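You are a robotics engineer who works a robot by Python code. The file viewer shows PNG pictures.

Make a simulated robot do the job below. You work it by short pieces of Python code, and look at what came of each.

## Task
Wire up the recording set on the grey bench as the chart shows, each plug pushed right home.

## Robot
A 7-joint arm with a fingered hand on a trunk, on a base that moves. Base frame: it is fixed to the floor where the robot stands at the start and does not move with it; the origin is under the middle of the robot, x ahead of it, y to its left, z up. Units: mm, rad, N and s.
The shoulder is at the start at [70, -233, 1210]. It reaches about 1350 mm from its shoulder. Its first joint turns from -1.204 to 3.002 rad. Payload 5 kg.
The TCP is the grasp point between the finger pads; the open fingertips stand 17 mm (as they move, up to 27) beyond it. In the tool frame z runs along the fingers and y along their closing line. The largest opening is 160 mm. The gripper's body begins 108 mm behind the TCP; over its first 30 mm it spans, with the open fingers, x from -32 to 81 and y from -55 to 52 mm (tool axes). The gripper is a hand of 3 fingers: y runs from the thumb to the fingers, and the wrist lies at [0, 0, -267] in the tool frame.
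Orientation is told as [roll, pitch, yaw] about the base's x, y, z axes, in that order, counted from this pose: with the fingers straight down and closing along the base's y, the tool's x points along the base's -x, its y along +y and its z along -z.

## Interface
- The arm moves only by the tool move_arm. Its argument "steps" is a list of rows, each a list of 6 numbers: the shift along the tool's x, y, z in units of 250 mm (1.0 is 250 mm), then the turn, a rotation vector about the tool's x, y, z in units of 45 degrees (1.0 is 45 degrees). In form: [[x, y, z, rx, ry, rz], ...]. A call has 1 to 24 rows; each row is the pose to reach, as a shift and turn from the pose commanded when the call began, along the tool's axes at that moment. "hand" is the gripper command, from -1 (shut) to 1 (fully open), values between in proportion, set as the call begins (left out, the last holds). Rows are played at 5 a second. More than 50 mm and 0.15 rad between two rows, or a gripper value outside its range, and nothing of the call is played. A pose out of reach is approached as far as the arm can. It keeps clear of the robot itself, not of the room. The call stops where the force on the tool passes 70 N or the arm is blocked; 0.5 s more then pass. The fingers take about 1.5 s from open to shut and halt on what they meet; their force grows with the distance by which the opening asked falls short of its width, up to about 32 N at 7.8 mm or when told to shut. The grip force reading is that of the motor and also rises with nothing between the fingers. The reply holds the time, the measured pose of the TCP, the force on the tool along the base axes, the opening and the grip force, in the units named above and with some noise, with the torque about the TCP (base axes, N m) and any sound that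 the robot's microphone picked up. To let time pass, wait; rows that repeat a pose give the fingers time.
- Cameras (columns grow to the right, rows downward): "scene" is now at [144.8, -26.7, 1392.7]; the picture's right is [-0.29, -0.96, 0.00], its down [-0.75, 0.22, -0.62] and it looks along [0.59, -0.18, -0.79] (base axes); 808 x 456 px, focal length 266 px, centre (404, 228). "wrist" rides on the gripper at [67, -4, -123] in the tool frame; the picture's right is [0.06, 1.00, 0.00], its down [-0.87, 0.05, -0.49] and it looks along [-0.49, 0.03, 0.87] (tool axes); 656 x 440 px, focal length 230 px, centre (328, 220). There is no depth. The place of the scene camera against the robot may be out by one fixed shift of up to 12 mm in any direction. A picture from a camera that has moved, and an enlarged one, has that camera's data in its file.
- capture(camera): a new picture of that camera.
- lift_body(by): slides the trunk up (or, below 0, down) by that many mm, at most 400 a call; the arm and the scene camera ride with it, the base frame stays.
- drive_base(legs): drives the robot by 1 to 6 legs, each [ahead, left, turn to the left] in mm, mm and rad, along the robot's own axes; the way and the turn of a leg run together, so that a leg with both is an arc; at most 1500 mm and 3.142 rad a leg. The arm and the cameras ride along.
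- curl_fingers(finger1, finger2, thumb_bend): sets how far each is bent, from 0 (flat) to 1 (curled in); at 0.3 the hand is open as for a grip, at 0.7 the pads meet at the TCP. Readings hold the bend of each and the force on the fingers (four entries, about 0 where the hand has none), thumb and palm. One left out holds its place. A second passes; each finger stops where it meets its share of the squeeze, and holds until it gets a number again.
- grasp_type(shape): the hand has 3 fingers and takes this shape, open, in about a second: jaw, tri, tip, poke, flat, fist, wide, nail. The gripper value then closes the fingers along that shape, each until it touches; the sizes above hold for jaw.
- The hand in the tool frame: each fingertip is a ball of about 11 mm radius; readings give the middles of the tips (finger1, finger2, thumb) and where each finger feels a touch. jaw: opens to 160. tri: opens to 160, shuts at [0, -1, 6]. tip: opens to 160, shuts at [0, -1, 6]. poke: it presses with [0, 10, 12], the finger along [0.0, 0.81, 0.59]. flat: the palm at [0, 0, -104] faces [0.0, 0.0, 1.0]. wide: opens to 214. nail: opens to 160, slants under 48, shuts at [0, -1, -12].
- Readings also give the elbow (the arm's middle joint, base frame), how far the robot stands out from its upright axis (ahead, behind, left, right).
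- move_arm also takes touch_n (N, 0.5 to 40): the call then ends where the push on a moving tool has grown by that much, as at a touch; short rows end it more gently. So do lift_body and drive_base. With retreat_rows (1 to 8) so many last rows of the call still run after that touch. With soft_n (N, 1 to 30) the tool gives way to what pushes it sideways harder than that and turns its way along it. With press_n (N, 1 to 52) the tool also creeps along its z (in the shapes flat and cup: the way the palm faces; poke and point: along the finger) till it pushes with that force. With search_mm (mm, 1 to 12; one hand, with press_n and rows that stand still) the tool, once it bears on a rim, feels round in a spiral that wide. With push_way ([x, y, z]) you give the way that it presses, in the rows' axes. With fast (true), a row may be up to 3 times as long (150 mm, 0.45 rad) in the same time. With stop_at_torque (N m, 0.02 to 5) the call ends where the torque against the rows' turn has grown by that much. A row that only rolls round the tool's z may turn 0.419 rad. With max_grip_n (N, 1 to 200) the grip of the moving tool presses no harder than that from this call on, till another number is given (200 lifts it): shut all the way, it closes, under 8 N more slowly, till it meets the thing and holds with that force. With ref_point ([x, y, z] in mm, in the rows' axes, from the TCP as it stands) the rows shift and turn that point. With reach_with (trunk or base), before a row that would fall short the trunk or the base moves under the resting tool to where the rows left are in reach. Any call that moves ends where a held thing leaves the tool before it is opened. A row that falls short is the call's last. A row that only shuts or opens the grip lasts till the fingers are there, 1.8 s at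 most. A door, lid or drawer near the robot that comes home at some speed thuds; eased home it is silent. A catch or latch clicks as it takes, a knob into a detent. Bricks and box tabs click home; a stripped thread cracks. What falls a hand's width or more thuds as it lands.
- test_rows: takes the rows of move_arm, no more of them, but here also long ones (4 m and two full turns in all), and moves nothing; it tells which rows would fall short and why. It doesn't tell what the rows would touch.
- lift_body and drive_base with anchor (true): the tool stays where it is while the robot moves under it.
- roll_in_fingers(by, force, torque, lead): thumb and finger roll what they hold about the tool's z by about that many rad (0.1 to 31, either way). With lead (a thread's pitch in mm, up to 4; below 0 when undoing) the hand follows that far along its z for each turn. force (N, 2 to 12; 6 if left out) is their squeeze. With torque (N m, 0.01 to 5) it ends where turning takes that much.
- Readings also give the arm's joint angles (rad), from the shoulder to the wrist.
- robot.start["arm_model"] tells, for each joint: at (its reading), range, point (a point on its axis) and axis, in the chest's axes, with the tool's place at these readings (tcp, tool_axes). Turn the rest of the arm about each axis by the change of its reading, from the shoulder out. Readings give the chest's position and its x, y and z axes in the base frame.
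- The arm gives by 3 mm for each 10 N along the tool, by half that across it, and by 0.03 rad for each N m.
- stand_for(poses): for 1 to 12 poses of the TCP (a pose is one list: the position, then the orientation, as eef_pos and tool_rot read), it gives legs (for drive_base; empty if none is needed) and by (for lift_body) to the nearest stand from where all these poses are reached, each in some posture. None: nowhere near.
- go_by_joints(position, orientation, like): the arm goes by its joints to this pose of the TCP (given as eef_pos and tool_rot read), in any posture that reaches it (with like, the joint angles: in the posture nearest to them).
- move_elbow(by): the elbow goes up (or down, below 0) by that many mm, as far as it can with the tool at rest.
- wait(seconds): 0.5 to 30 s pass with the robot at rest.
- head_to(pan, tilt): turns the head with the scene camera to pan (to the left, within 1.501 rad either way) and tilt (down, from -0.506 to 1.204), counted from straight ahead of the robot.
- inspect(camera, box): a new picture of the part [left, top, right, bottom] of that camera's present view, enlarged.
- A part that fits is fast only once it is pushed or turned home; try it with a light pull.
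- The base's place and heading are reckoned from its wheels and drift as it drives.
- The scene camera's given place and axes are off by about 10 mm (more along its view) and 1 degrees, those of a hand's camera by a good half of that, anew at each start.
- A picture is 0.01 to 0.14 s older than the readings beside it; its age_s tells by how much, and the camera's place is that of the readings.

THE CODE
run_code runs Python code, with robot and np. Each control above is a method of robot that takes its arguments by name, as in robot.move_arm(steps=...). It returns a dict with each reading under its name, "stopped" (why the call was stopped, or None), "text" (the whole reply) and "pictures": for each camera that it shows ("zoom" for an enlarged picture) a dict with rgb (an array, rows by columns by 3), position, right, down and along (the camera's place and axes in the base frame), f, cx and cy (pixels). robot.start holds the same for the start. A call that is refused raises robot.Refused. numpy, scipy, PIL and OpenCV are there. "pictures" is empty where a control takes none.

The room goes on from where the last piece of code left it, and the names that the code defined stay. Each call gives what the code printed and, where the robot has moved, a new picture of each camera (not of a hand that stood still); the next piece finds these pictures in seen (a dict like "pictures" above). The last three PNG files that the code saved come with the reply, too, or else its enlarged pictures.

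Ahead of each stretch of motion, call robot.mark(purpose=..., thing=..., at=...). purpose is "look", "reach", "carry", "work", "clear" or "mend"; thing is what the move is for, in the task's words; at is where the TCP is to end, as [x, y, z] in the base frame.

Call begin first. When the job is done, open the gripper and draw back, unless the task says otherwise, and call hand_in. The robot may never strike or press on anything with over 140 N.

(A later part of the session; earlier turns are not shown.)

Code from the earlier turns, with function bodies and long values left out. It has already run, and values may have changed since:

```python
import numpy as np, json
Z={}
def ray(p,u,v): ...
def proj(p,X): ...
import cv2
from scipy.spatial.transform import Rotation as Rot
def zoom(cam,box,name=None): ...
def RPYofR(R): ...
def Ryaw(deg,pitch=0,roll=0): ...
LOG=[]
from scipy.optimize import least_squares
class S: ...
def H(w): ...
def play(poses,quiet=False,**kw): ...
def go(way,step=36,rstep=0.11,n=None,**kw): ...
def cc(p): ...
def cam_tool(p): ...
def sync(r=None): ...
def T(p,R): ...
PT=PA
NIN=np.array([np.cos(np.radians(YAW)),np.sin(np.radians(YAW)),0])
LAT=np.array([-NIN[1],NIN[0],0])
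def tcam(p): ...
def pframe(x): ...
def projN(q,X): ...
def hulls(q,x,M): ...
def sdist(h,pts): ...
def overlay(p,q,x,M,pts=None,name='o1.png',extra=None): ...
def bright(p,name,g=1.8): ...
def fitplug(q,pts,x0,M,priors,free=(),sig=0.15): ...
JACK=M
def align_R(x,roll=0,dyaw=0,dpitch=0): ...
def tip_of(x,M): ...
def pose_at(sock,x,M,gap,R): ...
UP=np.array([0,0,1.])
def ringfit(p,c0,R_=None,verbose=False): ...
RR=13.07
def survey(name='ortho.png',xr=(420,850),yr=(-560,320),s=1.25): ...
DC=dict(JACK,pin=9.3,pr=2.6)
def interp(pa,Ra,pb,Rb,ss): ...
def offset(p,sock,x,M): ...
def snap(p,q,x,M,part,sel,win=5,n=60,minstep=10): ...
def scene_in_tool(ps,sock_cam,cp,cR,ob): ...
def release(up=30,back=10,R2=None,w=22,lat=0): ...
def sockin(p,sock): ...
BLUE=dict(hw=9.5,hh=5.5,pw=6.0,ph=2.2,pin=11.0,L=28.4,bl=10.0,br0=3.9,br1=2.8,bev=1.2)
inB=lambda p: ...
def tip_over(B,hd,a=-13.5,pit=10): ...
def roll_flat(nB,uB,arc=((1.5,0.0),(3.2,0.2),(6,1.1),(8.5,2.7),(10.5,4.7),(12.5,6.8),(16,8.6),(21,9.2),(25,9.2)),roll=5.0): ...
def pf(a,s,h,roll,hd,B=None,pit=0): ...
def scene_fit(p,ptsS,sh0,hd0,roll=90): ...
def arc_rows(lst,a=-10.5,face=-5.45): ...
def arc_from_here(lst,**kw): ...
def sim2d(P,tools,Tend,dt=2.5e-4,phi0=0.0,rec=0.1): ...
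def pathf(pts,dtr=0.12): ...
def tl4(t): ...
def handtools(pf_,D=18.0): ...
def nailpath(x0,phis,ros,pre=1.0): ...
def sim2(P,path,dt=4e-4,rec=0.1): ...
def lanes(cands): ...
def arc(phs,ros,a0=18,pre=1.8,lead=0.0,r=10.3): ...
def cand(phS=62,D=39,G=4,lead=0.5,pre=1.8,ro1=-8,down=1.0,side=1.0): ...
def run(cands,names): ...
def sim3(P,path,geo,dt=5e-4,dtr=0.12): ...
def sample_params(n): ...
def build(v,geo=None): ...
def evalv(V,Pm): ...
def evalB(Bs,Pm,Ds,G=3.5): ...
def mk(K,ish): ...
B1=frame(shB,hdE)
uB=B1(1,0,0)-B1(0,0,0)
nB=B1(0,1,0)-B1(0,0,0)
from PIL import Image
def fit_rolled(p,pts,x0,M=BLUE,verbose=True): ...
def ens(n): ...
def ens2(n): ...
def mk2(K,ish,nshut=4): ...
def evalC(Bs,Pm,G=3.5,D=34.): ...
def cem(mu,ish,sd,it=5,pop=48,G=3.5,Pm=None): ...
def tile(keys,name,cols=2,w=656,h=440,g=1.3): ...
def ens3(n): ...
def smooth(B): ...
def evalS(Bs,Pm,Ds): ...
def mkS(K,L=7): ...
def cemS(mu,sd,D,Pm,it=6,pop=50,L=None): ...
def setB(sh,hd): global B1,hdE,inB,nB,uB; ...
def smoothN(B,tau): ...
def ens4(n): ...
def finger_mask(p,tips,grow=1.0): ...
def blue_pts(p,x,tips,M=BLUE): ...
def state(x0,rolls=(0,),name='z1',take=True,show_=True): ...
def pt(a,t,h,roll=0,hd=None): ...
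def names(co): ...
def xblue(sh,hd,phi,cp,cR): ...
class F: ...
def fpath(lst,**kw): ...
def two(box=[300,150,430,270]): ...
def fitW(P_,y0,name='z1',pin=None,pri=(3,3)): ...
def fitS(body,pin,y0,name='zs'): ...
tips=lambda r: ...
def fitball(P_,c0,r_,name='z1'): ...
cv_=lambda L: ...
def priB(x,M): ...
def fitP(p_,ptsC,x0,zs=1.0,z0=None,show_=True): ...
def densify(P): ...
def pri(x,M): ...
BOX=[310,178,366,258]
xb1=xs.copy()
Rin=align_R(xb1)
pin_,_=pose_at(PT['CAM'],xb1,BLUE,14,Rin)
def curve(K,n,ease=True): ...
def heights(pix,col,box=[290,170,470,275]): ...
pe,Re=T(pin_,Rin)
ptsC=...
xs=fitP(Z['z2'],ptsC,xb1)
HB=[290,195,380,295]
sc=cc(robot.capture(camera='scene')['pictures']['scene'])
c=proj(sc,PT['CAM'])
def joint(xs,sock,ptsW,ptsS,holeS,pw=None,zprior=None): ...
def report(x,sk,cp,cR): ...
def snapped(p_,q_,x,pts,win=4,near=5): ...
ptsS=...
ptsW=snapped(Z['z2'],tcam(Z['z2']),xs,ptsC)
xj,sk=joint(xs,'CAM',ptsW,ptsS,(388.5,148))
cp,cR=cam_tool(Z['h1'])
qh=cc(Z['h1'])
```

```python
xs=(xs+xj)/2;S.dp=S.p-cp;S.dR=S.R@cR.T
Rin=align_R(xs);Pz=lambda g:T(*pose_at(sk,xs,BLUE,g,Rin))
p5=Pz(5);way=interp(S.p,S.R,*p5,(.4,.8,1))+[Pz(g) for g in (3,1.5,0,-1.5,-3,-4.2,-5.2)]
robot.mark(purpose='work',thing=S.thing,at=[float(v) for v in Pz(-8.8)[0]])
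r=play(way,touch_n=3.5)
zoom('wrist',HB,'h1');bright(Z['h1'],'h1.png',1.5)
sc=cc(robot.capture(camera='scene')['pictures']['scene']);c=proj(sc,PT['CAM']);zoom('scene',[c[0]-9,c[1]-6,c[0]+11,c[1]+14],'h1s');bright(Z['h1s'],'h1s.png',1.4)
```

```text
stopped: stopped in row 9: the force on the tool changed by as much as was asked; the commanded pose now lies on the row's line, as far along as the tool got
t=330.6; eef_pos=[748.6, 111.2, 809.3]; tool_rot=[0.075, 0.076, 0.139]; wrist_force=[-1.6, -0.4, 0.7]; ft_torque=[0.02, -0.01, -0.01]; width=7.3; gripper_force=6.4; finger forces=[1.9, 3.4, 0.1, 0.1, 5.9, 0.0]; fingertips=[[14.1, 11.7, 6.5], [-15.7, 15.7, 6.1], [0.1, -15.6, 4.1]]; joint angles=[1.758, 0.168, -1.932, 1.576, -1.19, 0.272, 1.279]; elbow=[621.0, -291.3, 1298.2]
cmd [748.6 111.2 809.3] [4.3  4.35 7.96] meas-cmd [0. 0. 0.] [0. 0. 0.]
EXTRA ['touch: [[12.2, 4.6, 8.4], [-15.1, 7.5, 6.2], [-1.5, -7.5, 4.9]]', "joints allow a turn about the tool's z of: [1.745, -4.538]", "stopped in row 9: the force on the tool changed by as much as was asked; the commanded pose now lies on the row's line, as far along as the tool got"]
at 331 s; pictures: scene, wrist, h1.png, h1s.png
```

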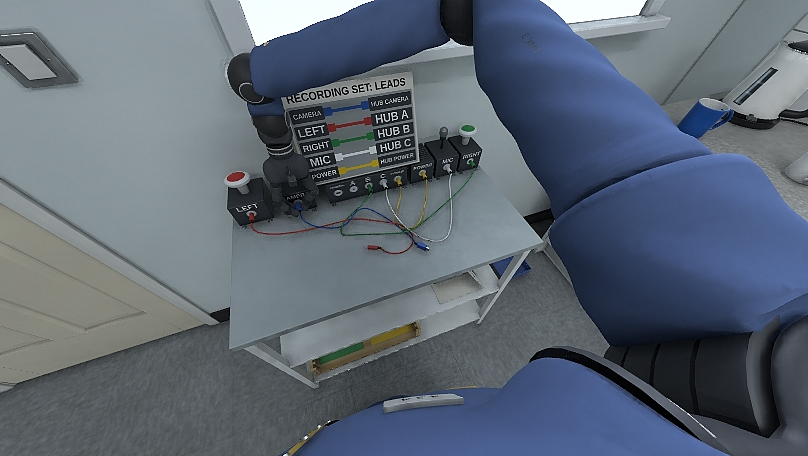

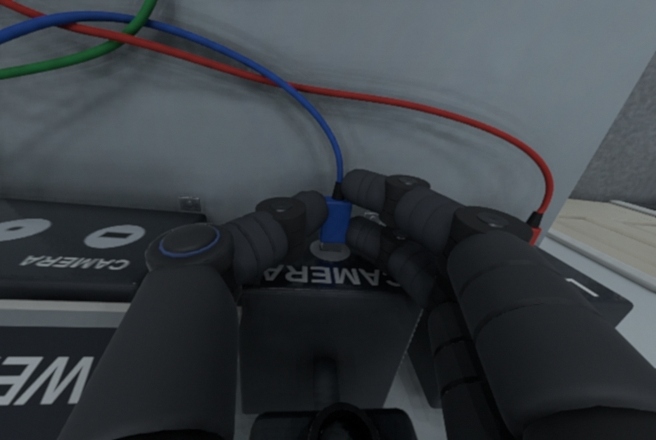

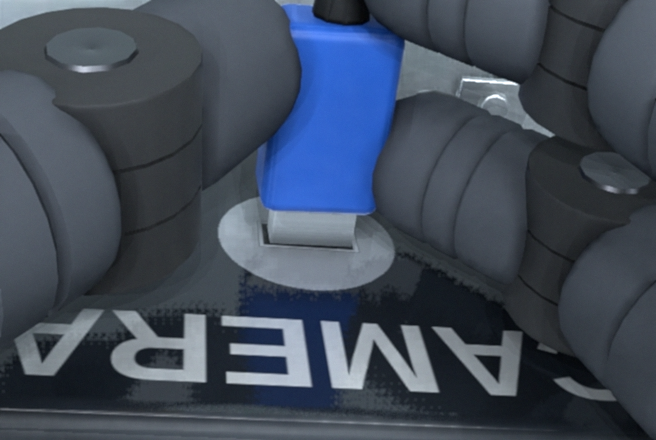

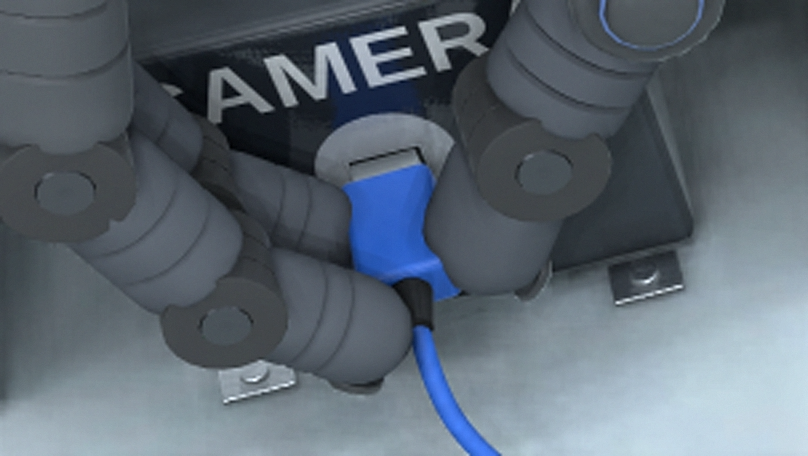

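```python
def meas(xs,sock,name='h1',sel=None):
    p_=Z[name];sk=ringfit(p_,PT[sock],verbose=True);cp,cR=cam_tool(p_);q=tcam(p_);x=xs.copy()
    ft=S.last['fingertips'];fm=finger_mask(p_,[(ft[0],1,10.3),(ft[1],1,10.3),(ft[2],-1,11.2)],1.0)
    for w_ in (6,3):
        P_=[e for e in snap(p_,q,x,BLUE,'body',[(0,0,656,440)],n=120,win=w_) if 0<=e[1]<440 and not fm[int(e[1]),int(e[0])]]
        x,_,c=fitplug(q,dict(body=np.array(P_)),x,BLUE,lambda x,M:[(x[2]-xs[2])/.4,(x[4]-xs[4])/.02,(x[5]-xs[5])/.03])
    overlay(p_,q,x,BLUE,dict(body=P_));report(x,sk,cp,cR);return x,sk,cp,cR
x3,sk,cp,cR=meas(xs,'CAM')
print('f2 to face',(sk-(cp+cR@np.array([-15,15,6.3])))@NIN)
```

```text
ring pts 66 inliers 66 rms 0.039
shoulder [-18.8  -1.2   2.3] [ 2.7 -5.2 -5.4] | slot - tip: in, left, up [-0.44 -0.12 -2.23] axis left, up, left side up (deg) [ 1.3  0.7 -1.2]
f2 to face 13.58765571302134
at 331 s; pictures: o1.png
```

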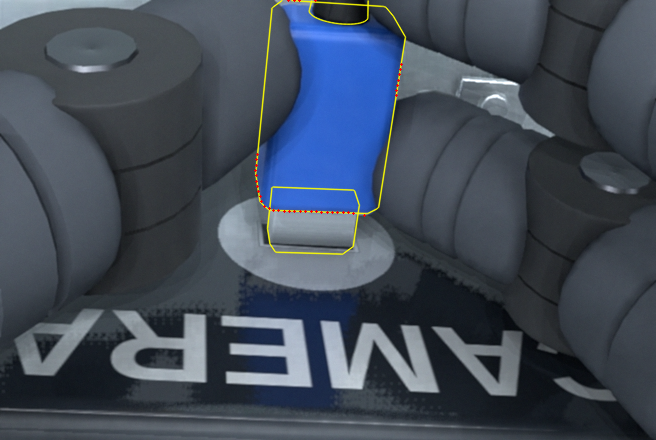

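```python
report(xs,sk,cp,cR)
P0,Rp=S.p.copy(),S.R.copy()
r=play([(P0+NIN*s_+UP*.2,Rp) for s_ in (0.3,1.2,2.2,3.2,4.2,5.2)],touch_n=8,hand=-1,max_grip_n=14)
zoom('wrist',HB,'h1');bright(Z['h1'],'h1.png',1.5)
sc=cc(robot.capture(camera='scene')['pictures']['scene']);c=proj(sc,PT['CAM']);zoom('scene',[c[0]-9,c[1]-6,c[0]+11,c[1]+14],'h1s');bright(Z['h1s'],'h1s.png',1.4)
st,nt=sockin(Z['h1'],'CAM');print(st.round(1),'f2 to face',(st-np.array(r['fingertips'][1]))@nt)
```

```text
shoulder [-20.4  -1.4   4.5] [ 4.3 -4.6 -4.2] | slot - tip: in, left, up [-1.85  0.06  0.26] axis left, up, left side up (deg) [-0.2  0.  -0.1]
stopped: stopped in row 6: the force on the tool changed by as much as was asked; the commanded pose now lies on the row's line, as far along as the tool got
t=332.6; eef_pos=[751.5, 110.2, 810.3]; tool_rot=[0.075, 0.076, 0.139]; wrist_force=[-2.0, -1.4, 0.8]; ft_torque=[0.01, 0.0, 0.0]; width=6.8; gripper_force=14.3; finger forces=[4.6, 7.4, 0.0, 0.0, 13.7, 0.0]; fingertips=[[14.1, 11.7, 6.5], [-15.7, 15.7, 6.1], [0.0, -15.1, 4.0]]; joint angles=[1.758, 0.168, -1.93, 1.571, -1.192, 0.274, 1.276]; elbow=[621.0, -291.3, 1298.2]
cmd [751.5 110.2 810.3] [4.3  4.35 7.96] meas-cmd [0. 0. 0.] [0. 0. 0.]
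EXTRA ['touch: [[13.8, 5.3, 8.4], [-14.6, 8.8, 5.7], [-1.4, -8.5, 4.8]]', "joints allow a turn about the tool's z of: [1.745, -4.538]", "stopped in row 6: the force on the tool changed by as much as was asked; the commanded pose now lies on the row's line, as far along as the tool got"]
ring pts 62 inliers 61 rms 0.044
[-25.6  -2.    4.4] f2 to face 11.279760180913255
at 333 s; pictures: scene, wrist, h1.png, h1s.png
```

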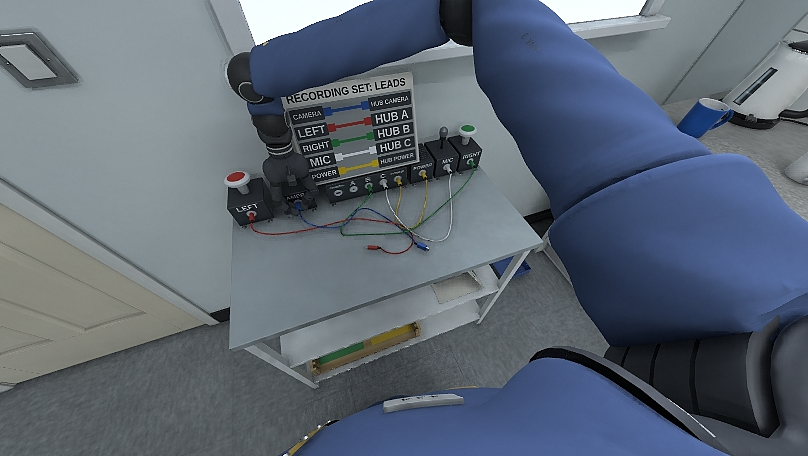

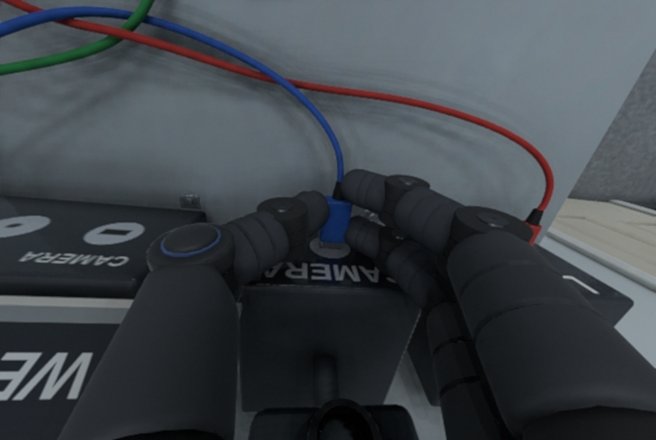

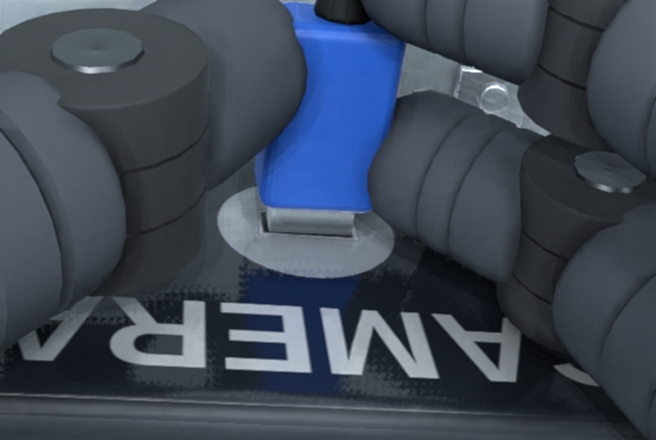

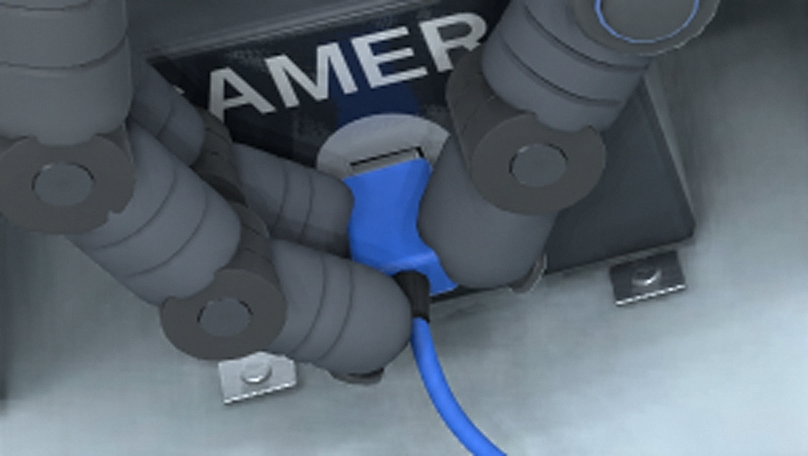

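```python
print(robot.wait(seconds=0.5)['wrist_force'])
P0,Rp=S.p.copy(),S.R.copy();G0=P0+Rp@st
way=[]
for sw,s_ in [(2,.3),(4,.8),(6,1.5),(6,2.4),(6,3.3),(6,4.2),(6,5.1)]:
    Rk=Rot.from_rotvec(UP*np.radians(sw)).as_matrix()@Rp;way.append((G0+NIN*s_-Rk@st,Rk))
r=play(way,touch_n=11)
def views(sock):
    zoom('wrist',HB,'h1');bright(Z['h1'],'h1.png',1.5)
    sc=cc(robot.capture(camera='scene')['pictures']['scene']);c=proj(sc,PT[sock]);zoom('scene',[c[0]-9,c[1]-6,c[0]+11,c[1]+14],'h1s');bright(Z['h1s'],'h1s.png',1.4)
    st,nt=sockin(Z['h1'],sock);print('slot in tool',st.round(1),'axis',np.degrees([np.arctan2(-nt[1],-nt[0]),np.arcsin(nt[2])]).round(1),'f2 to face',((st-np.array(S.last['fingertips'][1]))@nt).round(1));return st,nt
st,nt=views('CAM')
```

```text
[-1.9, -0.5, -1.9]
stopped: None
t=334.7; eef_pos=[753.1, 108.9, 809.7]; tool_rot=[0.079, 0.078, 0.24]; wrist_force=[-12.1, -1.9, 1.7]; ft_torque=[-0.03, 0.06, 0.06]; width=6.8; gripper_force=14.1; finger forces=[5.9, 7.7, 0.0, 0.0, 13.9, 0.0]; fingertips=[[14.1, 11.7, 6.5], [-15.7, 15.7, 6.1], [0.0, -15.1, 4.0]]; joint angles=[1.765, 0.159, -1.946, 1.557, -1.19, 0.295, 1.166]; elbow=[622.4, -289.4, 1302.6]
cmd [756.9 107.9 810.3] [ 4.3   4.35 13.96] meas-cmd [-3.8  1.  -0.6] [ 0.19  0.17 -0.23]
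EXTRA ['touch: [[12.8, 6.5, 7.2], [-15.2, 8.7, 6.2], [-0.9, -7.7, 5.2]]', "joints allow a turn about the tool's z of: [1.92, -4.538]"]
ring pts 60 inliers 58 rms 0.043
slot in tool [-24.1  -1.6   4.4] axis [10.  -5.1] f2 to face 11.4
at 335 s; pictures: scene, wrist, h1.png, h1s.png
```

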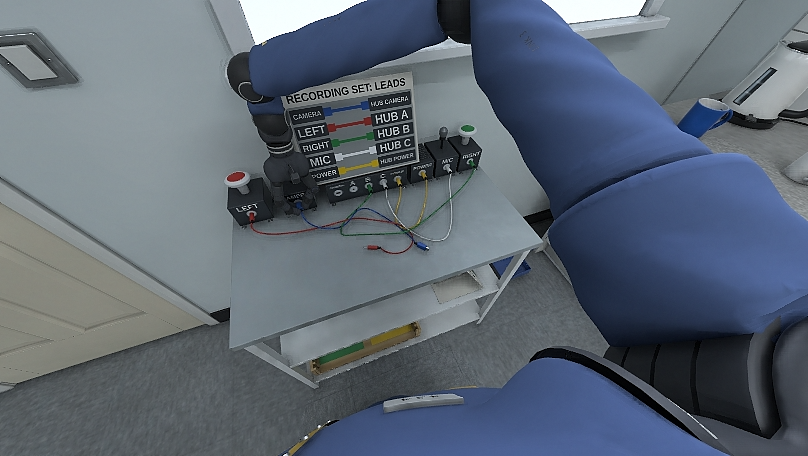

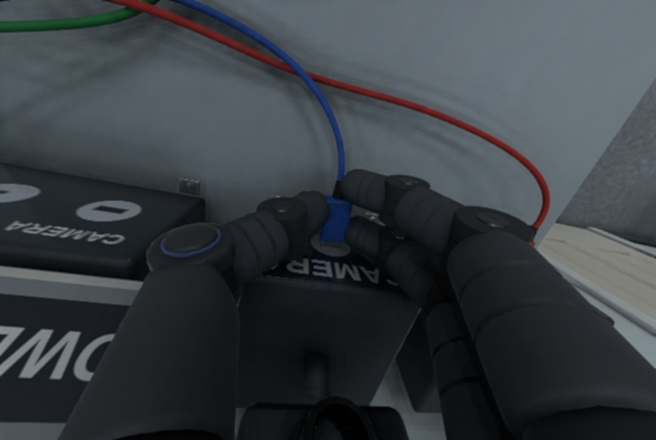

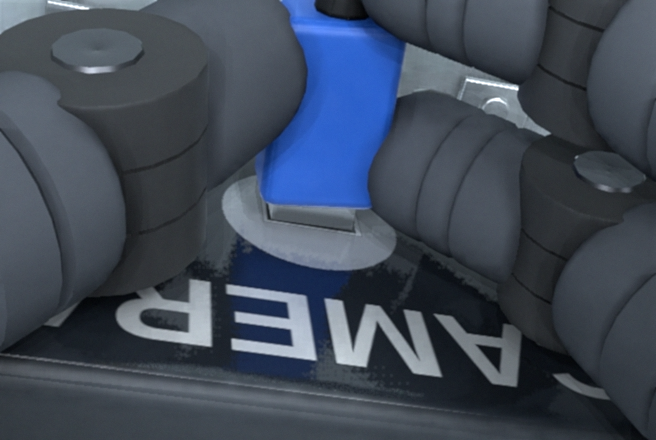

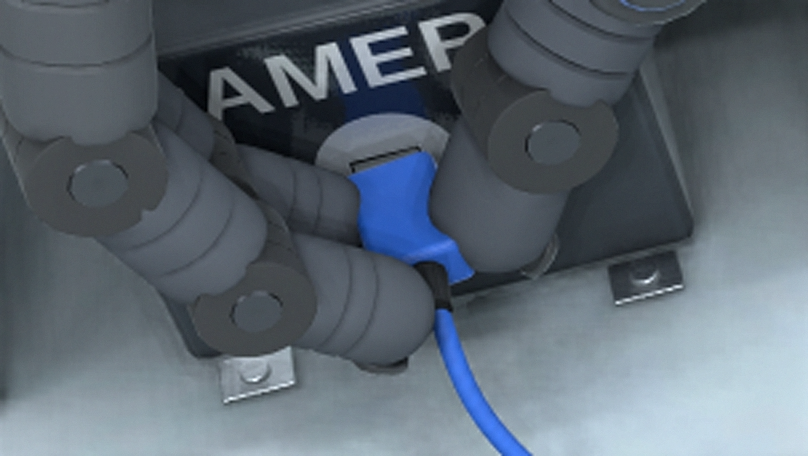

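```python
for i,r_ in enumerate(LOG):
    F_=np.array(r_['wrist_force'])
    snd=[l for l in r_['text'].split('\n') if 'snap' in l or 'click' in l or 'sound' in l.lower()]
    if r_['eef_pos'][0]>725 and (abs(F_[0])>1.5 or snd or r_['stopped']) and r_['eef_pos'][2]>785:
        print(i,np.round(r_['eef_pos'],1),np.degrees(r_['tool_rot']).round(0),F_,r_['ft_torque'],'g',r_['gripper_force'],(r_['stopped'] or '')[:18],snd)
print(JACK,DC)
for k in range(3): r_=robot.wait(seconds=0.5);print(r_['wrist_force'],r_['ft_torque'],r_['touch'],r_['finger forces'])
```

```text
8 [ 729.  -423.8  787.2] [-0.  0.  6.] [ 0.5 -0.9  2.3] [0.03, -0.01, 0.01] g 3.3 stopped in row 5:  []
20 [ 766.1 -161.3  798.3] [ 0. -3. -0.] [-2.   0.6 -1.3] [-0.01, 0.0, 0.1] g 16.0 stopped in row 13: []
23 [ 767.6 -161.9  793.6] [ 0. -4.  7.] [-5.8 -0.9  1.2] [-0.03, -0.07, -0.04] g 20.1 stopped in row 10: ['heard: snap']
32 [ 761.7 -211.8  797.7] [ 8.  2. -3.] [ 0.2  0.1 -1.2] [0.03, -0.01, 0.0] g 15.7 stopped in row 6:  []
33 [ 768.9 -210.8  800.6] [ 8.  0. -2.] [-4.1  0.8  0.2] [-0.01, -0.08, 0.09] g 15.9  []
34 [ 769.8 -213.1  799.9] [ 8. -1.  7.] [-2.1 -0.5 -0.6] [0.03, 0.02, -0.11] g 16.0 stopped in row 11: []
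37 [ 773.1 -211.3  795.8] [ 8. -1.  7.] [-8.6 -1.1  2. ] [0.0, -0.07, -0.07] g 5.0  []
40 [ 761.8 -212.3  792.4] [ 8. -2. 14.] [-14.5  -1.    1. ] [0.01, -0.19, 0.06] g 15.1  ['heard: snap']
47 [ 770.9 -392.8  799.7] [0. 2. 8.] [-2.1 -0.1 -1.8] [-0.04, 0.04, -0.01] g 13.8  []
48 [ 780.8 -391.9  800.6] [0. 2. 7.] [-9.  -1.8 -0.4] [-0.01, 0.0, -0.09] g 14.2  []
50 [ 767.8 -396.9  793.5] [ 0.  2. 14.] [-16.2  -1.4   2. ] [-0.05, -0.06, -0.02] g 0.6  []
51 [ 772.4 -396.2  796.2] [ 0.  2. 14.] [-11.9  -0.9   1. ] [0.01, -0.05, -0.06] g 0.8  ['heard: snap']
60 [ 770.7 -300.6  799.4] [ 0. -8.  4.] [-6.3 -1.5  2.1] [0.02, -0.07, -0.05] g 14.2  []
61 [ 776.7 -302.1  799.2] [ 0. -8.  4.] [-10.2   0.5   0.4] [0.0, -0.04, 0.02] g 13.5  ['heard: snap']
70 [ 784.3 -485.9  800.5] [-0.  0. -0.] [-1.2 -1.5 -0.8] [0.02, -0.03, 0.08] g 13.3 stopped in row 11: []
72 [ 779.5 -486.3  797.1] [ 0.  1. 14.] [-6.9 -0.2  0.8] [-0.01, -0.03, 0.04] g 0.0  []
73 [ 777.3 -488.8  797.9] [ 0.  1. 13.] [-2.3 -3.4  0.2] [0.0, -0.03, 0.01] g 13.1  []
76 [ 779.2 -486.6  796.6] [0. 1. 8.] [-6.5 -2.2 -0.1] [0.0, -0.03, -0.06] g 13.1  []
77 [ 785.4 -487.4  798.9] [0. 2. 7.] [-4.5 -0.8  0.2] [0.04, -0.07, -0.09] g 19.9 stopped in row 10: ['heard: snap']
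85 [ 755.4 -112.7  798.3] [-5. -1.  2.] [-2.7 -2.1 -0.3] [0.05, 0.0, -0.05] g 13.9  []
86 [ 758.  -113.   798.3] [-5. -1.  5.] [-3.8 -3.6  0. ] [-0.03, -0.03, -0.08] g 13.6  []
87 [ 765.3 -110.7  798.1] [-5. -1.  5.] [-14.2  -3.1  -0.9] [-0.01, -0.08, -0.16] g 14.0  ['heard: snap']
102 [736.4 246.4 796.3] [ 0. -2.  4.] [-1.6 -2.2  1. ] [0.01, -0.04, -0.07] g 14.2  []
103 [743.5 247.6 797.3] [ 0. -2.  7.] [-12.   -3.4   2.1] [0.04, -0.04, -0.2] g 17.7  ['heard: snap']
146 [748.6 111.2 809.3] [4. 4. 8.] [-1.6 -0.4  0.7] [0.02, -0.01, -0.01] g 6.4 stopped in row 9:  []
147 [751.5 110.2 810.3] [4. 4. 8.] [-2.  -1.4  0.8] [0.01, 0.0, 0.0] g 14.3 stopped in row 6:  []
148 [753.1 108.9 809.7] [ 5.  4. 14.] [-12.1  -1.9   1.7] [-0.03, 0.06, 0.06] g 14.1  []
{'pin': np.float64(13.338570334886704), 'pr': np.float64(1.6908591025961357), 'L': np.float64(28.412662614165534), 'r': np.float64(5.961246761998318), 'bl': np.float64(10.004314991595955), 'br0': np.float64(3.935361037661933), 'br1': np.float64(2.762278445558279), 'bev': 0.9} {'pin': 9.3, 'pr': 2.6, 'L': np.float64(28.412662614165534), 'r': np.float64(5.961246761998318), 'bl': np.float64(10.004314991595955), 'br0': np.float64(3.935361037661933), 'br1': np.float64(2.762278445558279), 'bev': 0.9}
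[-12.0, -1.5, 0.4] [0.0, 0.06, -0.01] [[13.1, 6.0, 8.1], [-14.8, 7.6, 5.8], [-1.1, -7.7, 5.3]] [6.0, 7.5, 0.0, 0.1, 13.8, 0.0]
[-12.7, -1.4, 1.1] [0.02, 0.07, 0.01] [[13.5, 5.9, 6.9], [-15.8, 8.0, 6.2], [-0.8, -7.6, 5.3]] [6.0, 7.5, 0.0, 0.0, 14.1, 0.1]
[-12.7, -1.4, 1.4] [-0.03, 0.06, -0.04] [[12.7, 6.4, 7.1], [-14.8, 7.9, 5.9], [-1.2, -8.4, 4.7]] [6.0, 7.6, 0.0, 0.1, 14.0, 0.0]
at 336 s; pictures: scene, wrist
```

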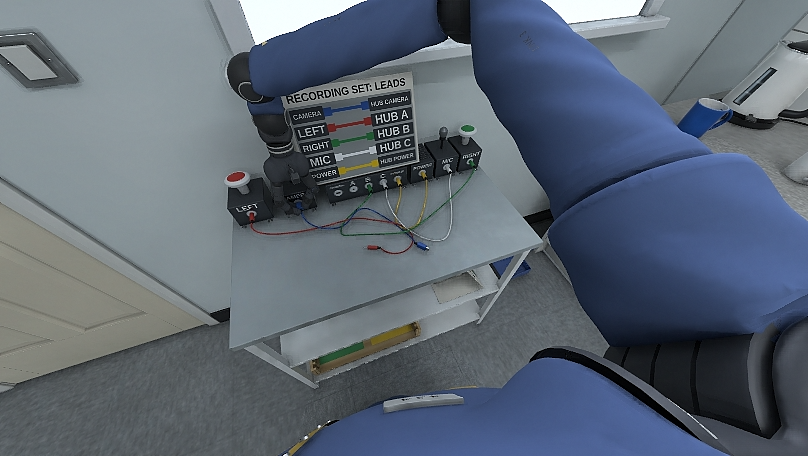

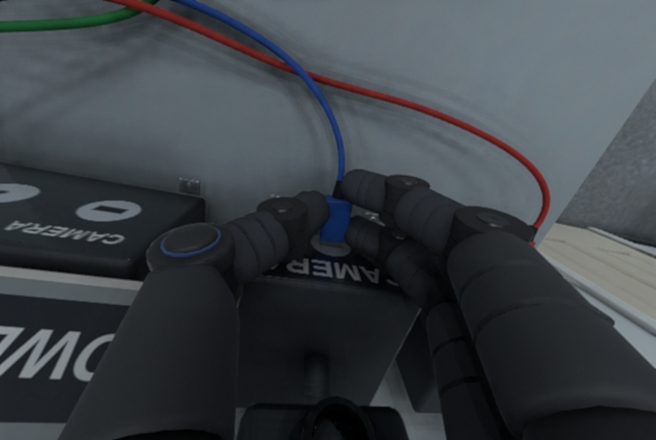

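```python
cp,cR=cam_tool(Z['h1']);P0,Rp=S.p.copy(),S.R.copy();Pm=P0-NIN*3.7+LAT*.9
skw=Pm+Rp@st       # slot in the commanded frame
nw_=Rp@nt;print(nw_.round(3),NIN.round(3))
c0=np.array([-7.5,-.6,5.4]);th_=np.radians(10);xt=np.r_[c0+16.4*np.array([-np.cos(th_),-np.sin(th_),0]),th_,0,0]
Rt=align_R(xt);pt_,_=pose_at(skw,xt,BLUE,-4.1,Rt);print(Pm.round(1),pt_.round(1),np.degrees(RPYofR(Rt)).round(1))
robot.mark(purpose='reach',thing=S.thing,at=[float(v) for v in pt_])
r=play([(P0-NIN*2+LAT*.5,Rp),(Pm,Rp)],quiet=True);print(r['wrist_force'])
r=play([(Pm,Rp)]+interp(Pm,Rp,pt_,Rt,(.3,.65,1)),hand=H(14.5))
st,nt=views('CAM')
```

```text
[0.998 0.063 0.002] [0.998 0.062 0.   ]
[753.2 108.6 810.3] [748.  110.6 809.4] [ 0.   0.  13.5]
[-4.3, -2.3, 0.4]
stopped: None
t=339.4; eef_pos=[748.1, 111.9, 809.6]; tool_rot=[0.006, -0.003, 0.237]; wrist_force=[0.5, -1.1, 0.0]; ft_torque=[0.01, -0.01, 0.0]; width=15.5; gripper_force=0.0; finger forces=[0.1, 0.0, 0.0, 0.1, 1.0, 0.0]; fingertips=[[14.9, 18.0, 5.7], [-15.5, 17.7, 6.8], [0.5, -20.3, 4.8]]; joint angles=[1.784, 0.136, -1.955, 1.616, -1.204, 0.19, 1.237]; elbow=[622.0, -275.4, 1311.1]
cmd [748.  110.6 809.4] [-0.    0.   13.54] meas-cmd [0.1 1.3 0.2] [ 0.37 -0.09  0.04]
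EXTRA ['touch: [-, -, [-1.7, -9.3, 5.4]]', "joints allow a turn about the tool's z of: [1.745, -4.538]"]
ring pts 66 inliers 66 rms 0.033
slot in tool [-27.3  -5.8   6.2] axis [10.   0.1] f2 to face 15.7
at 339 s; pictures: scene, wrist, h1.png, h1s.png
```

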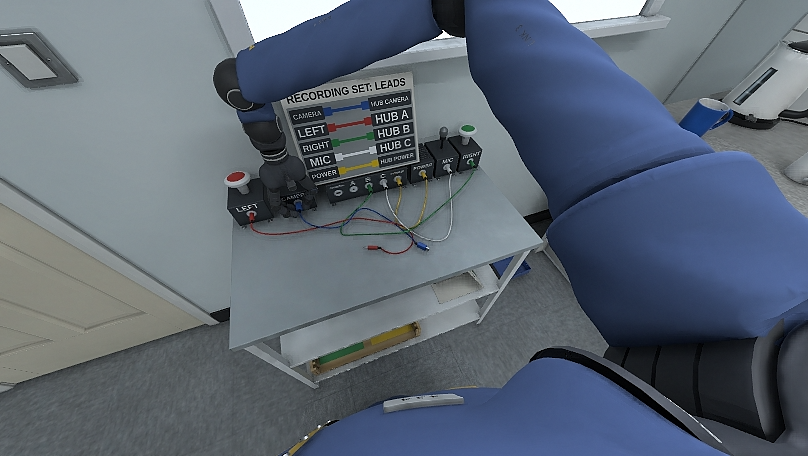

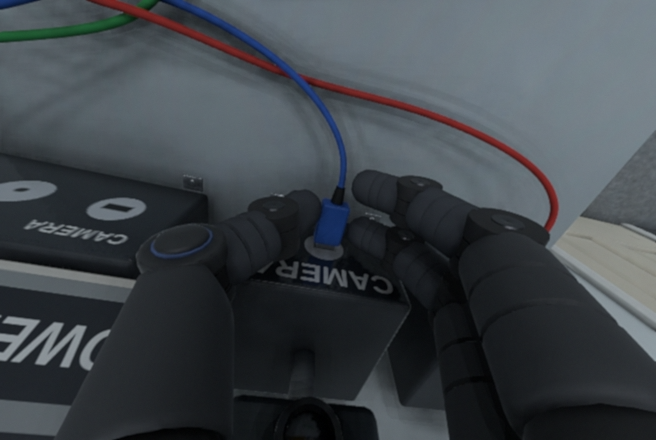

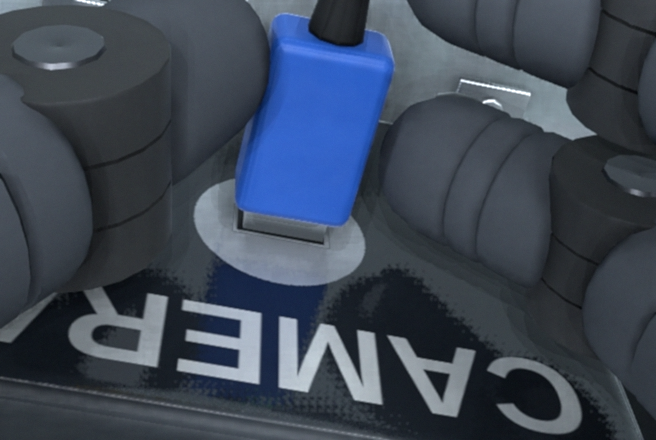

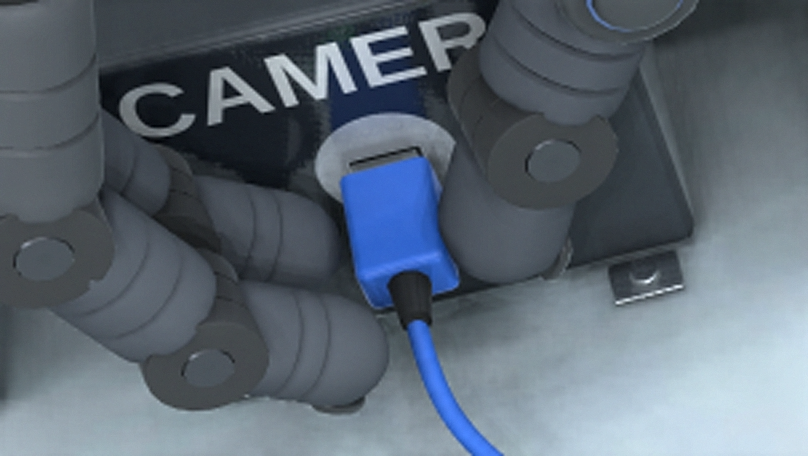

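```python
def gapfit(sock,name='h1',win=7,g0=4):
    p_=Z[name];st,nt=sockin(p_,sock);q=tcam(p_);x=np.r_[st-nt*g0,np.arctan2(-nt[1],-nt[0]),np.arcsin(nt[2]),0.]
    cp,cR=cam_tool(p_);_,u,n,w=pframe(x);x[5]=np.arctan2((cR.T@LAT)@w,(cR.T@LAT)@n);x0=x.copy()
    def pri(x,M):
        c,u,n,w=pframe(x);t=((st-c)@nt)/(u@nt);return list((c+u*t-st)/0.25)+[(x[4]-x0[4])/.03,(x[5]-x0[5])/.03]
    ft=S.last['fingertips'];tp=[(ft[0],1,10.3),(ft[1],1,10.3),(ft[2],-1,11.2)]
    for k in range(2):
        P_=blue_pts(p_,x,tp);x,_,c=fitplug(q,dict(body=P_),x,BLUE,pri)
    overlay(p_,q,x,BLUE,dict(body=P_));print('shoulder',x[:3].round(1),np.degrees(x[3:]).round(1),'GAP',round((st-x[:3])@nt,2),'cost',round(c,1),len(P_));return x,st,nt
xg,st,nt=gapfit('CAM')
c_,u,n,w=pframe(xg)
for nm,v_ in zip(('f1','f2','th'),S.last['fingertips']): print('  ',nm,'a,n,w',np.round([(np.array(v_)-c_)@v for v in (u,n,w)],1))
```

```text
ring pts 66 inliers 66 rms 0.033
shoulder [-23.   -4.6   6.8] [ 9.8 -1.2 -2.3] GAP 4.43 cost 26.8 97
   f1 a,n,w [-41.2  15.8   2.5]
   f2 a,n,w [-11.2  20.7   1. ]
   th a,n,w [-20.5 -19.5   1.6]
at 339 s; pictures: o1.png
```

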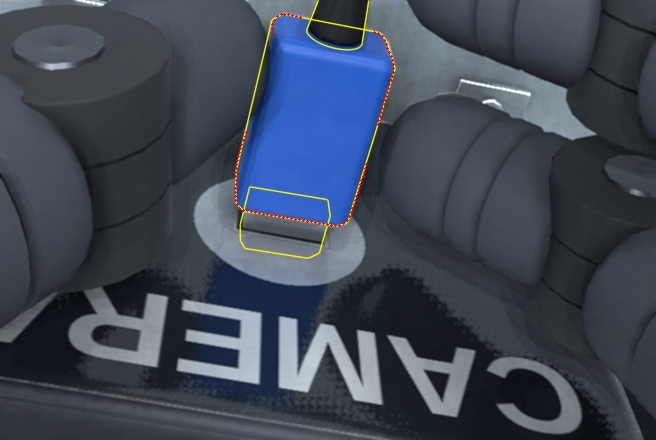

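```python
P0,Rp=S.p.copy(),S.R.copy();P1=P0-NIN*2.2-LAT*1.4-UP*.8
robot.mark(purpose='work',thing=S.thing,at=[float(v) for v in P1+NIN*4.4])
r=play([(P1,Rp)]*2,quiet=True)
r=play([(P1,Rp)]*3+[(P1+NIN*s_,Rp) for s_ in np.arange(1.2,11.1,1.2)],hand=-1,max_grip_n=24,touch_n=19)
st,nt=views('CAM')
```

```text
stopped: stopped in row 12: the force on the tool changed by as much as was asked; the commanded pose now lies on the row's line, as far along as the tool got
t=343.6; eef_pos=[750.3, 110.5, 806.4]; tool_rot=[0.007, 0.0, 0.236]; wrist_force=[-4.3, -0.2, 0.8]; ft_torque=[0.02, 0.04, -0.03]; width=10.3; gripper_force=24.3; finger forces=[9.4, 11.2, 0.0, 0.0, 21.6, 0.1]; fingertips=[[15.3, 11.1, 5.7], [-15.1, 14.4, 6.4], [0.5, -17.0, 3.4]]; joint angles=[1.778, 0.138, -1.953, 1.611, -1.206, 0.19, 1.232]; elbow=[618.4, -275.0, 1311.3]
cmd [750.3 110.5 806.4] [ 0.4   0.   13.52] meas-cmd [0. 0. 0.] [0. 0. 0.]
EXTRA ['touch: [[11.6, 4.2, 6.8], [-14.1, 6.8, 4.6], [-0.4, -9.0, 4.8]]', "joints allow a turn about the tool's z of: [1.745, -4.538]", 'heard: snap', "stopped in row 12: the force on the tool changed by as much as was asked; the commanded pose now lies on the row's line, as far along as the tool got"]
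ring pts 59 inliers 59 rms 0.036
slot in tool [-25.8  -3.7   3.9] axis [10.  -0.1] f2 to face 13.7
at 344 s; pictures: scene, wrist, h1.png, h1s.png
```

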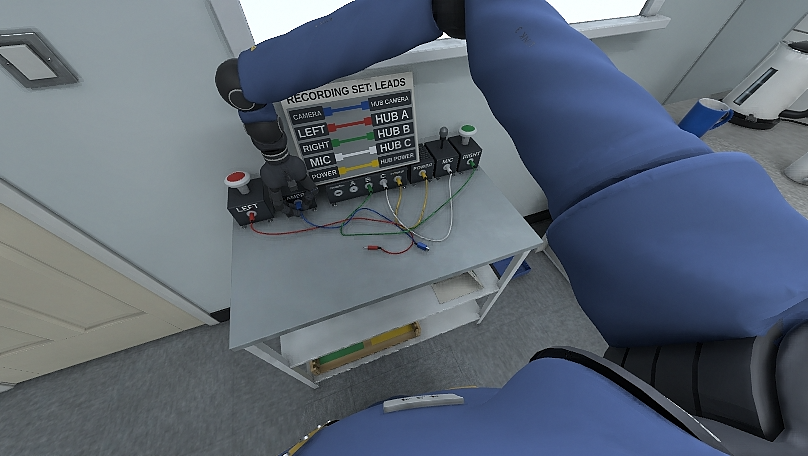

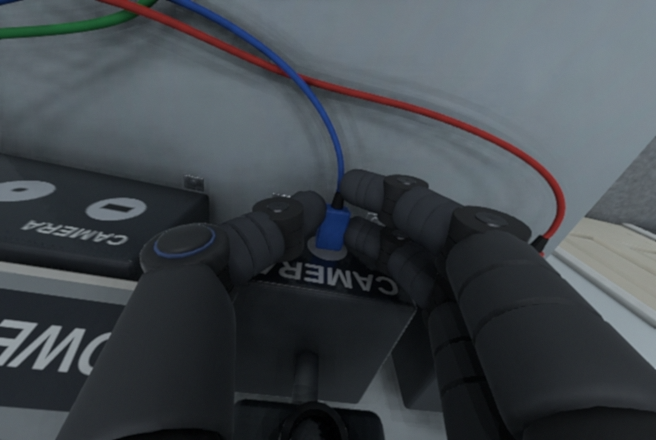

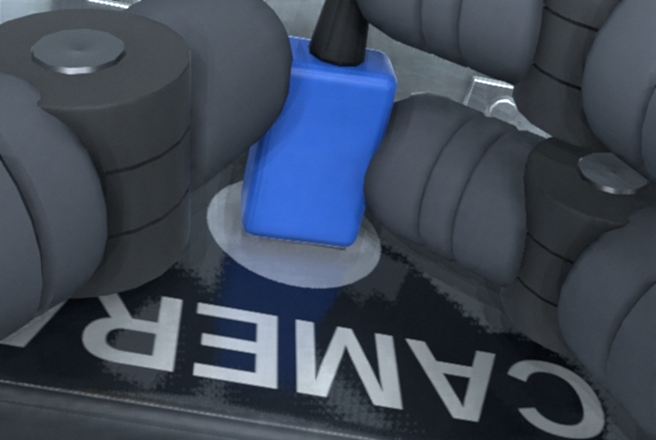

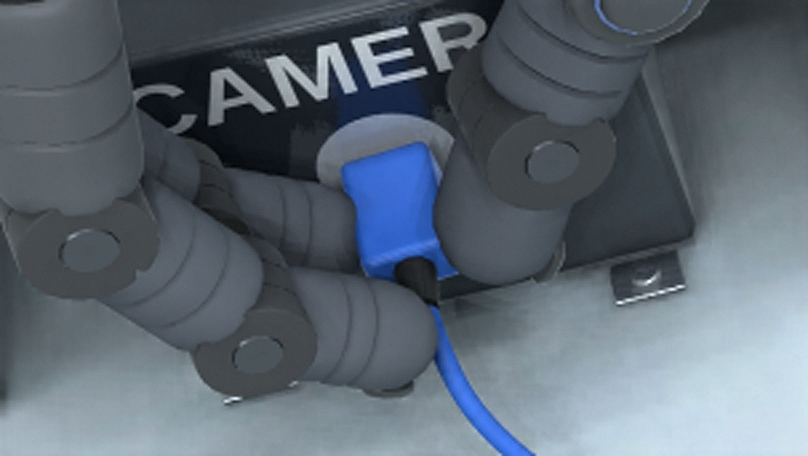

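```python
xg,st,nt=gapfit('CAM',g0=.3)
survey(xr=(450,830),yr=(-420,200),s=2.0)
sc=cc(robot.capture(camera='scene')['pictures']['scene']);c=proj(sc,np.array([545,-205,765.]));zoom('scene',[c[0]-22,c[1]-14,c[0]+22,c[1]+11],'zs');bright(Z['zs'],'zs.png',1.2)
```

```text
ring pts 59 inliers 59 rms 0.036
shoulder [-25.3  -3.5   4.7] [ 7.4 -0.6 -3.2] GAP 0.53 cost 24.2 67
at 344 s; pictures: o1.png, ortho.png, zs.png
```

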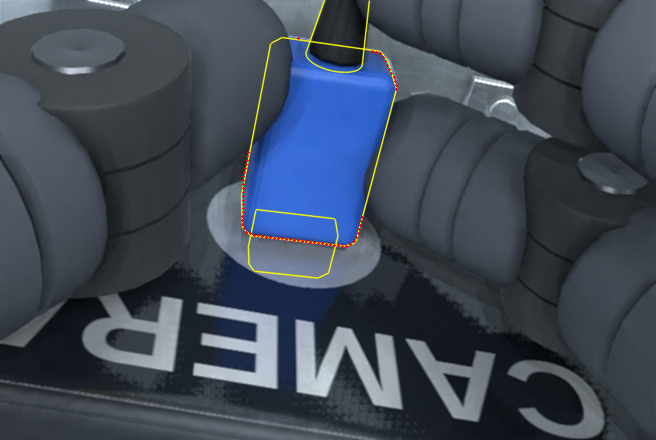

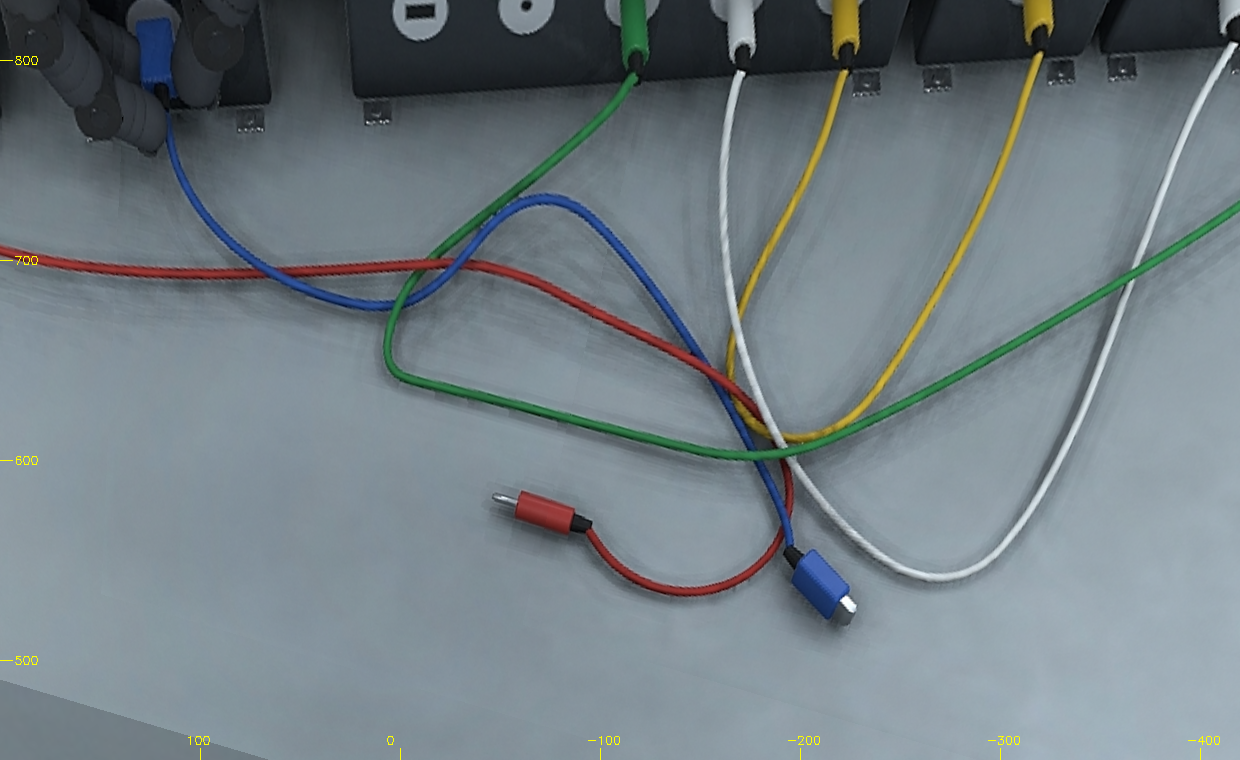

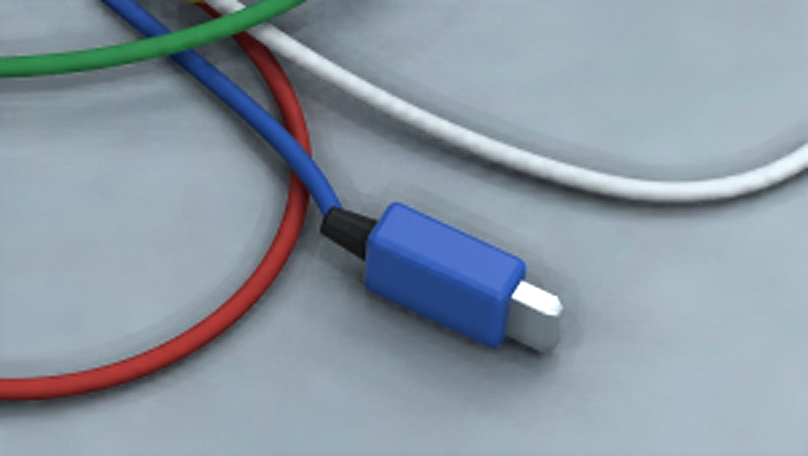

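```python
setB(np.array([526,-222,760.]),222)
ys=fitS([(392,203),(402,203),(460,230),(520,259),(525,272),(505,340),(497,347),(440,321),(372,291),(366,282),(367,245),(378,222)],[(520,281),(545,291),(561,303),(561,330),(552,350),(540,352),(508,338)],[-14,0,0,0])
hd2=222+ys[2];u2=np.array([np.cos(np.radians(hd2)),np.sin(np.radians(hd2)),0]);sh2=B1(ys[0],-ys[1],8.35)+14*u2;print(sh2.round(1),hd2);setB(sh2,hd2)
def local_map(name='m.png',ar=(-85,35),tr=(-70,70),s=7,h=2.5):
    sc=cc(robot.capture(camera='scene')['pictures']['scene']);c=proj(sc,B1(-25,0,0));z_=cc(zoom('scene',[c[0]-40,c[1]-24,c[0]+40,c[1]+24]))
    A_,T_=np.meshgrid(np.arange(ar[1],ar[0],-1/s),np.arange(tr[0],tr[1],1/s),indexing='ij')
    P_=B1(0,0,h)+A_.reshape(-1,1)*uB-T_.reshape(-1,1)*nB;uv=projN(z_,P_).astype(np.float32).reshape(*A_.shape,2)
    im=cv2.remap(z_['rgb'],uv[...,0],uv[...,1],cv2.INTER_LINEAR)
    for a in range(ar[0]//10*10+10,ar[1],10): cv2.line(im,(0,(ar[1]-a)*s),(im.shape[1],(ar[1]-a)*s),(200,200,90),1);cv2.putText(im,str(a),(2,(ar[1]-a)*s-2),0,.45,(255,255,0),1)
    for t_ in range(tr[0]+10,tr[1],10): cv2.line(im,((t_-tr[0])*s,0),((t_-tr[0])*s,im.shape[0]),(200,200,90),1);cv2.putText(im,str(t_),((t_-tr[0])*s+2,14),0,.45,(255,255,0),1)
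    Image.fromarray(im).save(name)
local_map()
```

```text
scene: mid a,t [-15.9  -2.6] dhd 0.6 PHI 0.2 pivot t 2.8 cost 11.8
[ 525.8 -218.9  768.4] 222.62843750838522
at 344 s; pictures: o2.png, m.png
```

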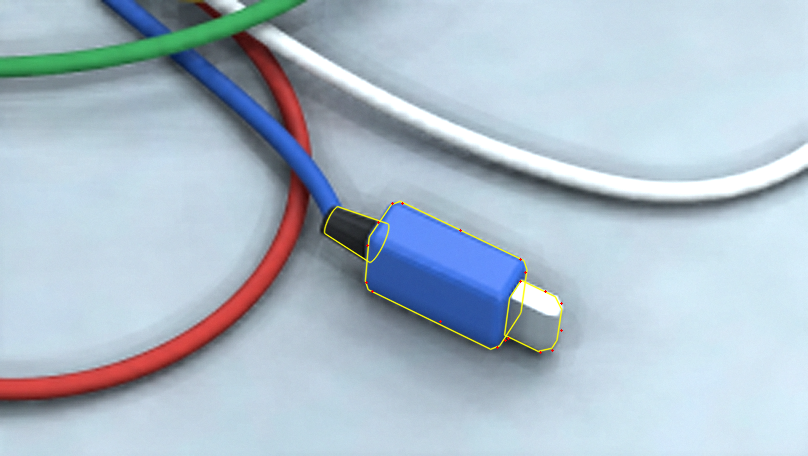

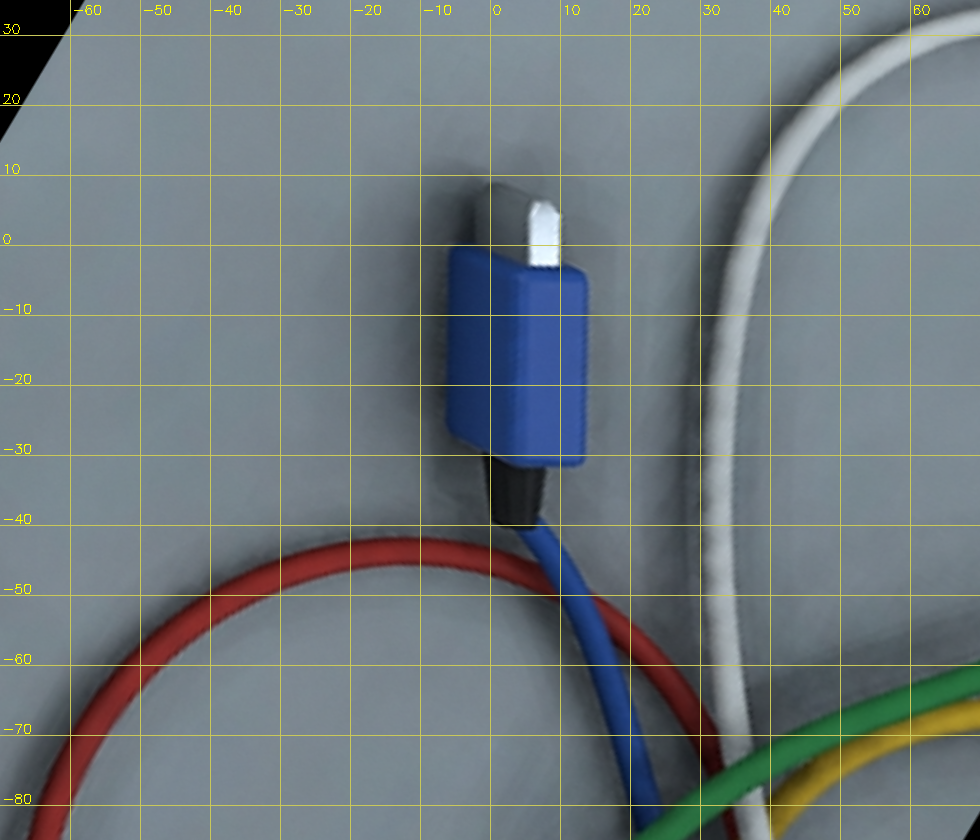

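```python
r=release(up=24,back=9,w=21)
zoom('wrist',[295,175,375,265],'h1');xg,st,nt=gapfit('CAM',g0=.3)
```

```text
stopped: None
t=345.1; eef_pos=[741.9, 111.4, 831.8]; tool_rot=[0.005, -0.002, 0.238]; wrist_force=[0.8, 0.1, 0.4]; ft_torque=[0.02, 0.0, 0.0]; width=20.9; gripper_force=0.0; finger forces=[0.0, 0.0, 0.1, 0.0, 0.0, 0.0]; fingertips=[[14.6, 21.2, 6.0], [-14.5, 22.2, 6.0], [0.0, -21.7, 4.4]]; joint angles=[1.805, 0.15, -1.929, 1.648, -1.229, 0.201, 1.253]; elbow=[617.0, -281.4, 1326.2]
cmd [740.  109.9 830.4] [ 0.4   0.   13.52] meas-cmd [1.9 1.5 1.4] [-0.08 -0.14  0.11]
EXTRA ["joints allow a turn about the tool's z of: [1.745, -4.538]"]
ring pts 66 inliers 66 rms 0.033
shoulder [-35.   -5.3  29.6] [ 7.6  0.1 -2.5] GAP 0.74 cost 24.3 99
at 345 s; pictures: scene, wrist, h1.png, o1.png
```

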